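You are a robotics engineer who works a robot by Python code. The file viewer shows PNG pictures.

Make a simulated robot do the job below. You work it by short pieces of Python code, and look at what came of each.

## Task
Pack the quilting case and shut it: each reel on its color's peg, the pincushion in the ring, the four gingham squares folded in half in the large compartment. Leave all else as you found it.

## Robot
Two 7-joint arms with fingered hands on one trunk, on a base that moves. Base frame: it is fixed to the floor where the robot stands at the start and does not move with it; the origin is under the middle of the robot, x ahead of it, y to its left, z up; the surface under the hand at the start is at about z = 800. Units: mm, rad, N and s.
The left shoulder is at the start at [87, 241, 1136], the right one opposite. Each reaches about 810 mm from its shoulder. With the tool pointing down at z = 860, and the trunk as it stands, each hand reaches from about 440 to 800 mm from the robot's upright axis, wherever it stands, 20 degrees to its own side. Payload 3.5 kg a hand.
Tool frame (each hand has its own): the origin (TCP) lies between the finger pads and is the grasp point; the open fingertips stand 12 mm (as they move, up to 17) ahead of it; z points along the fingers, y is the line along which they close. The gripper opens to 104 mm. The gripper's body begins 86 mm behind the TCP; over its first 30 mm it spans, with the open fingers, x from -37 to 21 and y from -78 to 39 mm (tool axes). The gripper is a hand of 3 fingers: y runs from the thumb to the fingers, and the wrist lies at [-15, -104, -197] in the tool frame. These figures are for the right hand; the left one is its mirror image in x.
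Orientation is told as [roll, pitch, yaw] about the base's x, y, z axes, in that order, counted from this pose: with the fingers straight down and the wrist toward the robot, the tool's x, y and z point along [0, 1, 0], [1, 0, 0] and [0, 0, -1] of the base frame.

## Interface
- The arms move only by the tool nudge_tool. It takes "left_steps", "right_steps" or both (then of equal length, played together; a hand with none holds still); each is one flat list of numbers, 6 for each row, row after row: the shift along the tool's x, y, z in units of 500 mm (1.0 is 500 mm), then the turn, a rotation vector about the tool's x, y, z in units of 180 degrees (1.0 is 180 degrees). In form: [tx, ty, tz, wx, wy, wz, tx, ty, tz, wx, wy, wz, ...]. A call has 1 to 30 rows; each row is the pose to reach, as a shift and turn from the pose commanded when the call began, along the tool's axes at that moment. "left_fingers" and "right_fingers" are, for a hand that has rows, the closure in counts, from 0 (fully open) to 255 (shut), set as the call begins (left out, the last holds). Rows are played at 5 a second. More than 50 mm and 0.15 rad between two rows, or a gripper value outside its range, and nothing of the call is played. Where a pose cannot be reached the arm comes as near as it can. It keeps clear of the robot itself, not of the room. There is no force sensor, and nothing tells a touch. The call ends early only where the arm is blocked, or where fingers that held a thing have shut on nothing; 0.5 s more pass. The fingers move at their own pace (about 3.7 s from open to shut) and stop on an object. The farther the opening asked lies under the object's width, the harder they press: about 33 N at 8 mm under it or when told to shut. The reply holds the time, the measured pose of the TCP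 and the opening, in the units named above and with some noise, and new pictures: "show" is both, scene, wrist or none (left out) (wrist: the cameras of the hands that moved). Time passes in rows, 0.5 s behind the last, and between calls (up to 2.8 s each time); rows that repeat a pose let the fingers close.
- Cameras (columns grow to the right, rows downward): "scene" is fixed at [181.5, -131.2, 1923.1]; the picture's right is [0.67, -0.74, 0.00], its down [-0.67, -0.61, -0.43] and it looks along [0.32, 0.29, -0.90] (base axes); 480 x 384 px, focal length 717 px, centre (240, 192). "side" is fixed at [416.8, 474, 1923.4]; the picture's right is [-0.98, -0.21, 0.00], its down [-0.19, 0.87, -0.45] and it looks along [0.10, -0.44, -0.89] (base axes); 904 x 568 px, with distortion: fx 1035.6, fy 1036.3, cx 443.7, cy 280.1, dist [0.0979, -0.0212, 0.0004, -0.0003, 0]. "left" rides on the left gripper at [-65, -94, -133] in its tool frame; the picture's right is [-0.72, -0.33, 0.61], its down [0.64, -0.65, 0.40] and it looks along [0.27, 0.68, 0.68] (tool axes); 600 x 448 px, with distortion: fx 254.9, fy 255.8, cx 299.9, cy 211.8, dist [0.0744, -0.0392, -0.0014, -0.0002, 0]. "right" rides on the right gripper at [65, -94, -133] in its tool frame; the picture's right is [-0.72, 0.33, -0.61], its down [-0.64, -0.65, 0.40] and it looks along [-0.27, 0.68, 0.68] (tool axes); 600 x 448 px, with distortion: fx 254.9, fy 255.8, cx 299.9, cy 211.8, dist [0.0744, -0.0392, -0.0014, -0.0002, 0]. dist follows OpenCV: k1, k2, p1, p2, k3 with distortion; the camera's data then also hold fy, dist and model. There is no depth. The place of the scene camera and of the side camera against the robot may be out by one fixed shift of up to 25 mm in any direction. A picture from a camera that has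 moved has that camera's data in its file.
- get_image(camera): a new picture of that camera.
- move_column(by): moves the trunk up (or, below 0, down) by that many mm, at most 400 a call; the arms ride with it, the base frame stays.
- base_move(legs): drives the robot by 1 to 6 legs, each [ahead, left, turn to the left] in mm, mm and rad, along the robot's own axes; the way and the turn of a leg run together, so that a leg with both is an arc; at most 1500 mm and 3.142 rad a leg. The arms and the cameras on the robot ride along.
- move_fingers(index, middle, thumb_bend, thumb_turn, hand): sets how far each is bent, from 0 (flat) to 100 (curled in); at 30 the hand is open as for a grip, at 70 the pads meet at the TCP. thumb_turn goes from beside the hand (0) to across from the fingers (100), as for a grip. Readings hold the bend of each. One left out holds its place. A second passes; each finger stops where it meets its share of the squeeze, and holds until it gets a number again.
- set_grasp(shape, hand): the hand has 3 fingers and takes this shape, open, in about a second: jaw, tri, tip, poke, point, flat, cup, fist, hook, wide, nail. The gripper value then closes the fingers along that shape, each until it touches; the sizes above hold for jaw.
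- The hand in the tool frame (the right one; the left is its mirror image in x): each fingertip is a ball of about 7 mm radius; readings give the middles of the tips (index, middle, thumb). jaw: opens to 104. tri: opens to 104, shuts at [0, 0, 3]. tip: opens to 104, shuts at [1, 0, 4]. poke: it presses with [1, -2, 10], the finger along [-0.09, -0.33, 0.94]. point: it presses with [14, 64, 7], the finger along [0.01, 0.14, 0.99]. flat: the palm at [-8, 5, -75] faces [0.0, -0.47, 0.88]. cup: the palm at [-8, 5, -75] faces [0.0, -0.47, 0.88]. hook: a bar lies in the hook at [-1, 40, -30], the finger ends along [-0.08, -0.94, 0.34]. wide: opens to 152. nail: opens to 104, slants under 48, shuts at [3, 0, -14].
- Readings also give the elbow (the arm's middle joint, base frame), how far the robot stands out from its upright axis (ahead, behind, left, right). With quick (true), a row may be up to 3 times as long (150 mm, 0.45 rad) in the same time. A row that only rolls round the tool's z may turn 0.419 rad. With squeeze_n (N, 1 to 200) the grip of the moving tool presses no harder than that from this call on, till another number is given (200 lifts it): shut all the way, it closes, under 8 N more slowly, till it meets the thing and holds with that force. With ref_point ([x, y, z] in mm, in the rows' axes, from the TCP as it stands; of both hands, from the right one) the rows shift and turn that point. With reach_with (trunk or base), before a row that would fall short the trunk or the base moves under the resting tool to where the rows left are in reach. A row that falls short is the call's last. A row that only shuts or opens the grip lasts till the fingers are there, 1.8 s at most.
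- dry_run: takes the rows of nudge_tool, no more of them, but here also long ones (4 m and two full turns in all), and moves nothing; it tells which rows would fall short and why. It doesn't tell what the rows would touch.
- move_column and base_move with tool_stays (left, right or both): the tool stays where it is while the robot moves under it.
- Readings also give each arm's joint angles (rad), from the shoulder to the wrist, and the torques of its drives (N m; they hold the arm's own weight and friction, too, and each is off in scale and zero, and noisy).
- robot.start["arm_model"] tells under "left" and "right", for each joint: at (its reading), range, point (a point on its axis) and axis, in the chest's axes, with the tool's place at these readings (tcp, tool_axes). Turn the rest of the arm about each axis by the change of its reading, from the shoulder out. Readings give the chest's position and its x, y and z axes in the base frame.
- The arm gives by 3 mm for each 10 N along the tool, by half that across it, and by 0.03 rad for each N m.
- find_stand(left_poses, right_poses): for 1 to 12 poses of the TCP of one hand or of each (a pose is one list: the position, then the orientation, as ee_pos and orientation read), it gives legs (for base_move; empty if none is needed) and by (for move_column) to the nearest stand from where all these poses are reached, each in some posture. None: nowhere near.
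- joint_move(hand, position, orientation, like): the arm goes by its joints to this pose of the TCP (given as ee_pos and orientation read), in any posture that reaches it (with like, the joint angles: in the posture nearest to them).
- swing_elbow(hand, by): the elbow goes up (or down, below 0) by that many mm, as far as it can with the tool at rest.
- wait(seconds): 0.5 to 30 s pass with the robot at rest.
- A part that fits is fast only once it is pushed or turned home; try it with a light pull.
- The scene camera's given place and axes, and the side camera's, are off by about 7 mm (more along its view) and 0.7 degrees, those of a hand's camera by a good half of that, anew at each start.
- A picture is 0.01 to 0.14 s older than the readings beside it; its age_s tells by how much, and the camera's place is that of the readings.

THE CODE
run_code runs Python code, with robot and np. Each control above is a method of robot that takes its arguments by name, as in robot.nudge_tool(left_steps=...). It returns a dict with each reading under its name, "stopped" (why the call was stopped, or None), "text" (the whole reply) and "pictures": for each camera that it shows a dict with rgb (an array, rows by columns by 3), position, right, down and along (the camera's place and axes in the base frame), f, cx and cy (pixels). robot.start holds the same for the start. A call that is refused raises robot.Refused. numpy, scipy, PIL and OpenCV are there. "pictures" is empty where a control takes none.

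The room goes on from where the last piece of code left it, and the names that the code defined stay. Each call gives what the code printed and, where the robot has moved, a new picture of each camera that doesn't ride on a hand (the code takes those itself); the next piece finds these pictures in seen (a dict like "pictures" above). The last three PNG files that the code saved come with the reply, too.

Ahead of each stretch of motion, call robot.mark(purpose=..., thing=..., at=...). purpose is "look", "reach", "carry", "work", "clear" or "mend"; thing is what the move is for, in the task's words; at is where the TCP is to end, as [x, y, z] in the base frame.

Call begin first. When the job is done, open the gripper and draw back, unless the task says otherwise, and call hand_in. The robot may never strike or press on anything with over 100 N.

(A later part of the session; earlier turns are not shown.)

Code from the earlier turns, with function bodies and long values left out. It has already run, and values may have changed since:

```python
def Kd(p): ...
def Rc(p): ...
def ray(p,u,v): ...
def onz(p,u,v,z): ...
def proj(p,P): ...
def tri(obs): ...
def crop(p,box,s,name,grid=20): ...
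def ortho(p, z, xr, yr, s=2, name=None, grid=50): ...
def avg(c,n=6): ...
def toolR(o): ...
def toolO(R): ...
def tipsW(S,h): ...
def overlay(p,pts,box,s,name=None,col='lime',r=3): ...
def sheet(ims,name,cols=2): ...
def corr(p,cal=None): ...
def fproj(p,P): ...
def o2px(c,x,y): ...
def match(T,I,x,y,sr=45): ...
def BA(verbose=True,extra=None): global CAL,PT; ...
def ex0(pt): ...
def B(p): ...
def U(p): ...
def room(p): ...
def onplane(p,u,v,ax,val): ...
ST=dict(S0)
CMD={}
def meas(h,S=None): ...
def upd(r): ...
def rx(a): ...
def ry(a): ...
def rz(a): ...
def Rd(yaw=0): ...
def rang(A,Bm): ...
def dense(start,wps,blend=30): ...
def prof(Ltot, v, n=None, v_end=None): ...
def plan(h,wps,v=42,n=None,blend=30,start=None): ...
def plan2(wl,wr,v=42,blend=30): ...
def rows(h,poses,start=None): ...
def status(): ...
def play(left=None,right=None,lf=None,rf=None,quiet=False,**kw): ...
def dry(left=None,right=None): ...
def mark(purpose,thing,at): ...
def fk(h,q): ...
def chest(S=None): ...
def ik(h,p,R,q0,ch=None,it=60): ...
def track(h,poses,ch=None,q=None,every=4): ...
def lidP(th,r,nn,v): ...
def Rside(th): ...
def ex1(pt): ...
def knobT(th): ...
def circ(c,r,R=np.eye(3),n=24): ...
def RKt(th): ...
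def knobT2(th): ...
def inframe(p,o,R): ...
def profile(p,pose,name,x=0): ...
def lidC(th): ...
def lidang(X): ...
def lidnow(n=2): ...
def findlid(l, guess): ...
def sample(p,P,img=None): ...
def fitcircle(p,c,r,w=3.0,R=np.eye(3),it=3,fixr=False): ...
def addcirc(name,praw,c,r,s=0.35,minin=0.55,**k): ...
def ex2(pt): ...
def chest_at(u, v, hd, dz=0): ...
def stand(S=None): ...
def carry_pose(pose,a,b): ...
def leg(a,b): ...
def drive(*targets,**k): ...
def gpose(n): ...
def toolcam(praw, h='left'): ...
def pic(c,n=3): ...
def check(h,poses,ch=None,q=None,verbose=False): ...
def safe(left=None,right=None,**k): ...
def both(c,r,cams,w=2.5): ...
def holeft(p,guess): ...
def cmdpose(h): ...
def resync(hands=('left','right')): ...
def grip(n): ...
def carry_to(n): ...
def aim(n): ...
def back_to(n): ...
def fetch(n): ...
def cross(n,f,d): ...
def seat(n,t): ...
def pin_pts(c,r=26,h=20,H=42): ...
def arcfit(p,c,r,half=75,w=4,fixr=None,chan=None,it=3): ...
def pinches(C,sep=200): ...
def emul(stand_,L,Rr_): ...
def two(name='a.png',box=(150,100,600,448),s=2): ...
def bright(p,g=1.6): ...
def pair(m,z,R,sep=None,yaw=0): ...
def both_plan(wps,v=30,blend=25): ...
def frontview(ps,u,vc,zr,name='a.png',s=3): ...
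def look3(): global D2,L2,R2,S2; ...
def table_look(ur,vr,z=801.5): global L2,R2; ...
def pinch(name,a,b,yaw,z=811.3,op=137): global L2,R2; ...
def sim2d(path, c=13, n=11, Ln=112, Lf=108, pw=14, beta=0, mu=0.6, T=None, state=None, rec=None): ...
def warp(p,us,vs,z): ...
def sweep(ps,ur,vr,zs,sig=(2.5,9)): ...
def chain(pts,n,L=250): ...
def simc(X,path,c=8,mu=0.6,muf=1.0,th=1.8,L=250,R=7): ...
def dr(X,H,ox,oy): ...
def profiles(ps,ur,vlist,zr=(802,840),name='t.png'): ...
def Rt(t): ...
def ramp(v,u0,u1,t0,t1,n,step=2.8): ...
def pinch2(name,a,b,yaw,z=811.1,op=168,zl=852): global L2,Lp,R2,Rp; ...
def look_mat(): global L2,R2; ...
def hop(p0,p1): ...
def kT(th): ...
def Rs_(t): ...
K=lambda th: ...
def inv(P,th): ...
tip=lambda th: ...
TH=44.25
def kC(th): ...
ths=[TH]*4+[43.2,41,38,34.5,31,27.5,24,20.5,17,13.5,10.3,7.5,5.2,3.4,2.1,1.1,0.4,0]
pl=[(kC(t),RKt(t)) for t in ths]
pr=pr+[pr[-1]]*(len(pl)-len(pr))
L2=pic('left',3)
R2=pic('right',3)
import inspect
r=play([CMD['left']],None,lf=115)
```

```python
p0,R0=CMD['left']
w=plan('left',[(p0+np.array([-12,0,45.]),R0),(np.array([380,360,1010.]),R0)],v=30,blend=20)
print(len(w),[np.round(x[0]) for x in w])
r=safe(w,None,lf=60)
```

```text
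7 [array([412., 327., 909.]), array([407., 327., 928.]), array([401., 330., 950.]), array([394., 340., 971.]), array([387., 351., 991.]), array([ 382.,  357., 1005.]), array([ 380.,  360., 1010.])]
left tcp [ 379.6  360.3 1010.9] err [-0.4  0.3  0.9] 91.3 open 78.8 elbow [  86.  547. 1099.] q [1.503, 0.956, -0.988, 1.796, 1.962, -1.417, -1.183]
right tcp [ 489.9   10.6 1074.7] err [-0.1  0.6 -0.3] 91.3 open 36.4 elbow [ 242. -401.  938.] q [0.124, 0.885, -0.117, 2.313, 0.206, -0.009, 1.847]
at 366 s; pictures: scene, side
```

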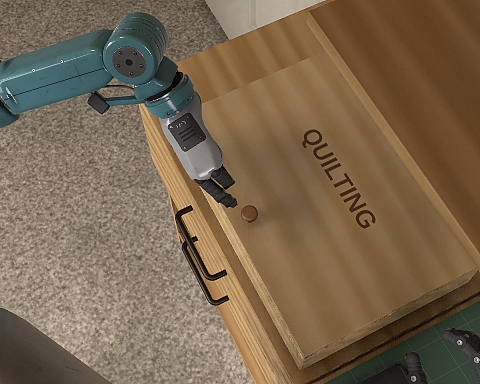

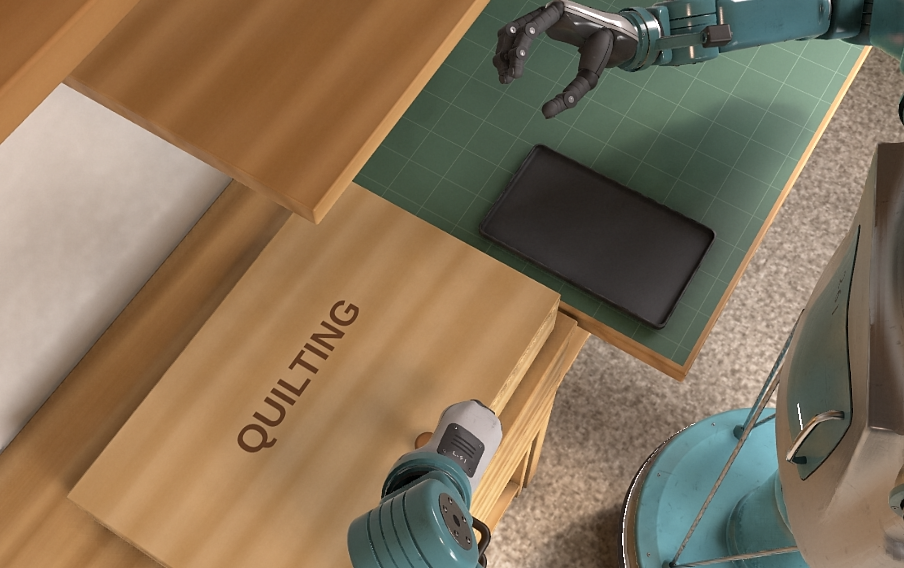

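```python
R0=np.array([[0,1,0],[1,0,0],[0,0,-1.]])
status()
from PIL import Image
ims=[]
for c in ['left','right']:
    p=robot.get_image(camera=c)['pictures'][c]
    Image.fromarray(np.asarray(p['rgb']).astype(np.uint8)).resize((1200,896),Image.LANCZOS).save(f'fin_{c}.png')
p=robot.get_image(camera='scene')['pictures']['scene']
Image.fromarray(np.asarray(p['rgb']).astype(np.uint8)).crop((160,150,480,384)).resize((1280,936),Image.LANCZOS).save('fin_scene.png')
```

```text
left tcp [ 379.6  360.3 1010.9] err [-0.4  0.3  0.9] 0.2 open 78.8 elbow [  86.  547. 1099.] q [1.503, 0.956, -0.988, 1.796, 1.962, -1.417, -1.183]
right tcp [ 489.9   10.6 1074.7] err [-0.1  0.6 -0.3] 0.2 open 36.4 elbow [ 242. -401.  938.] q [0.124, 0.885, -0.117, 2.313, 0.206, -0.009, 1.847]
at 366 s; pictures: fin_left.png, fin_right.png, fin_scene.png
```

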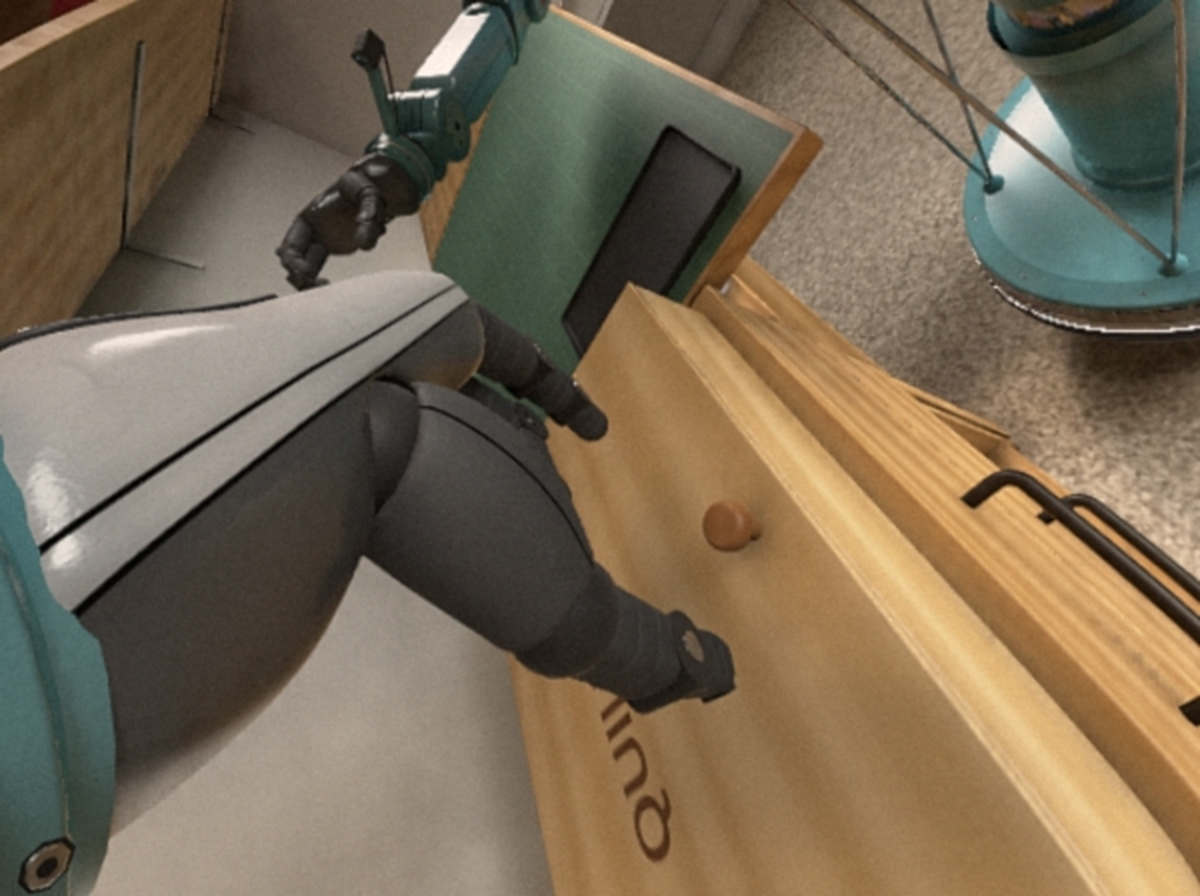

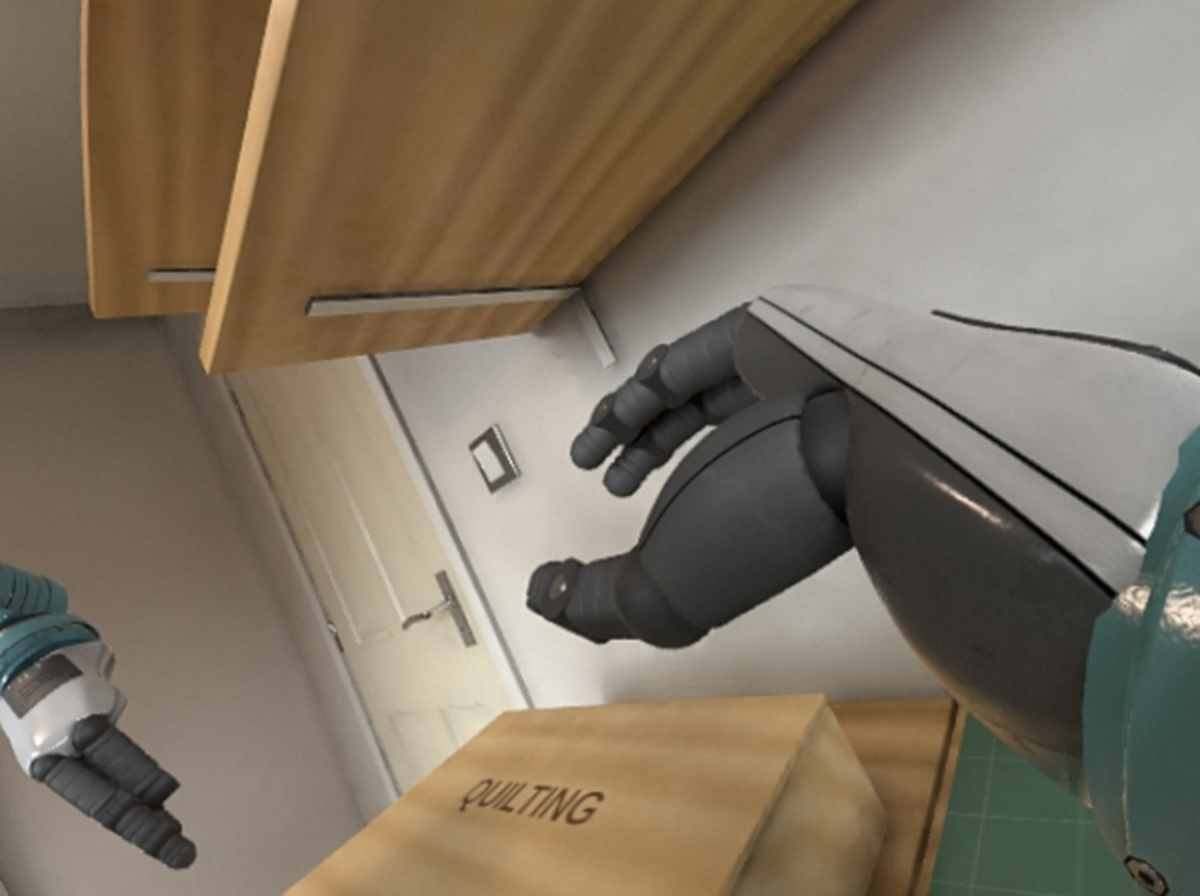

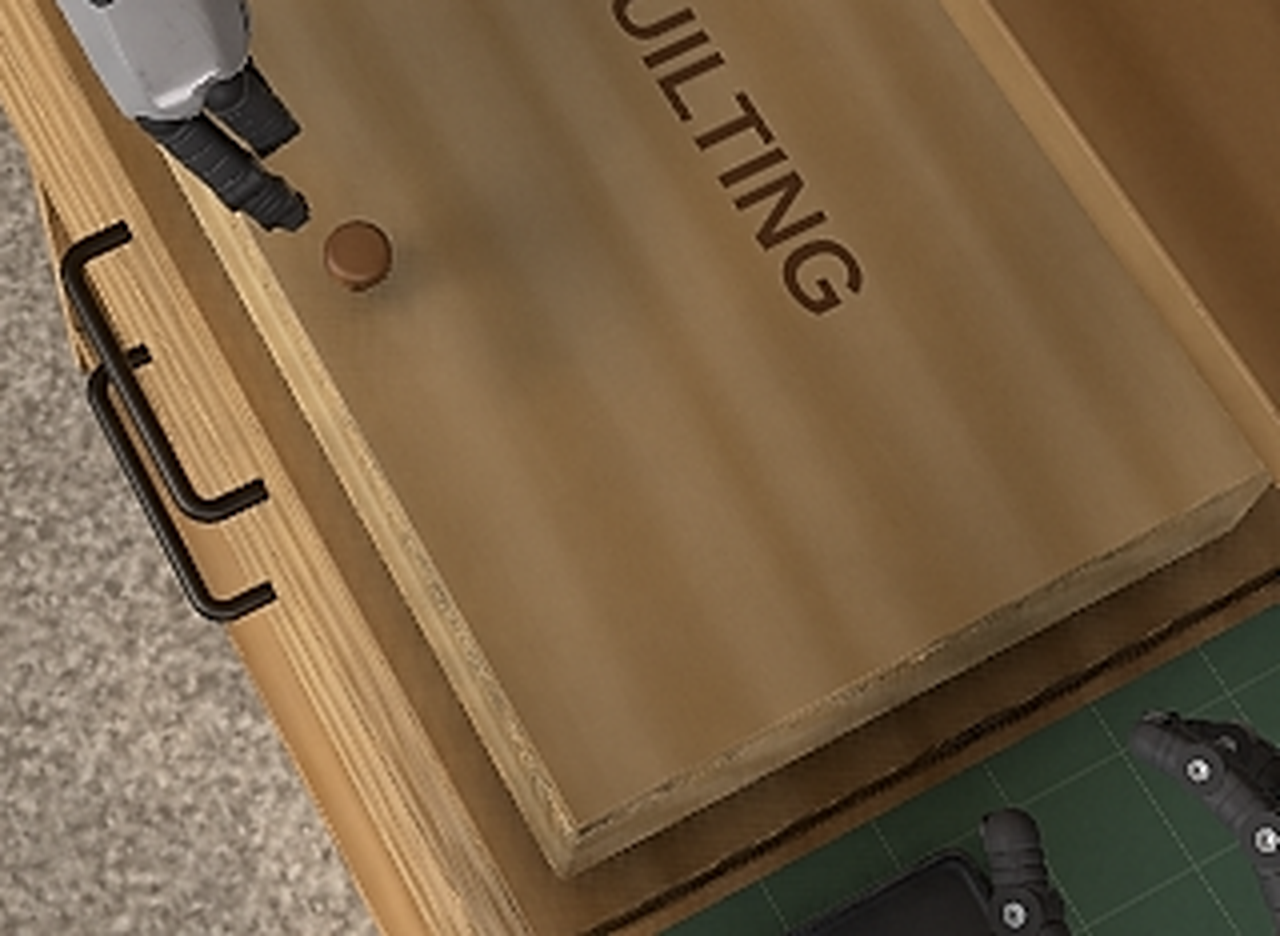

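Request:
hand_in()

```text
Handed in.
```

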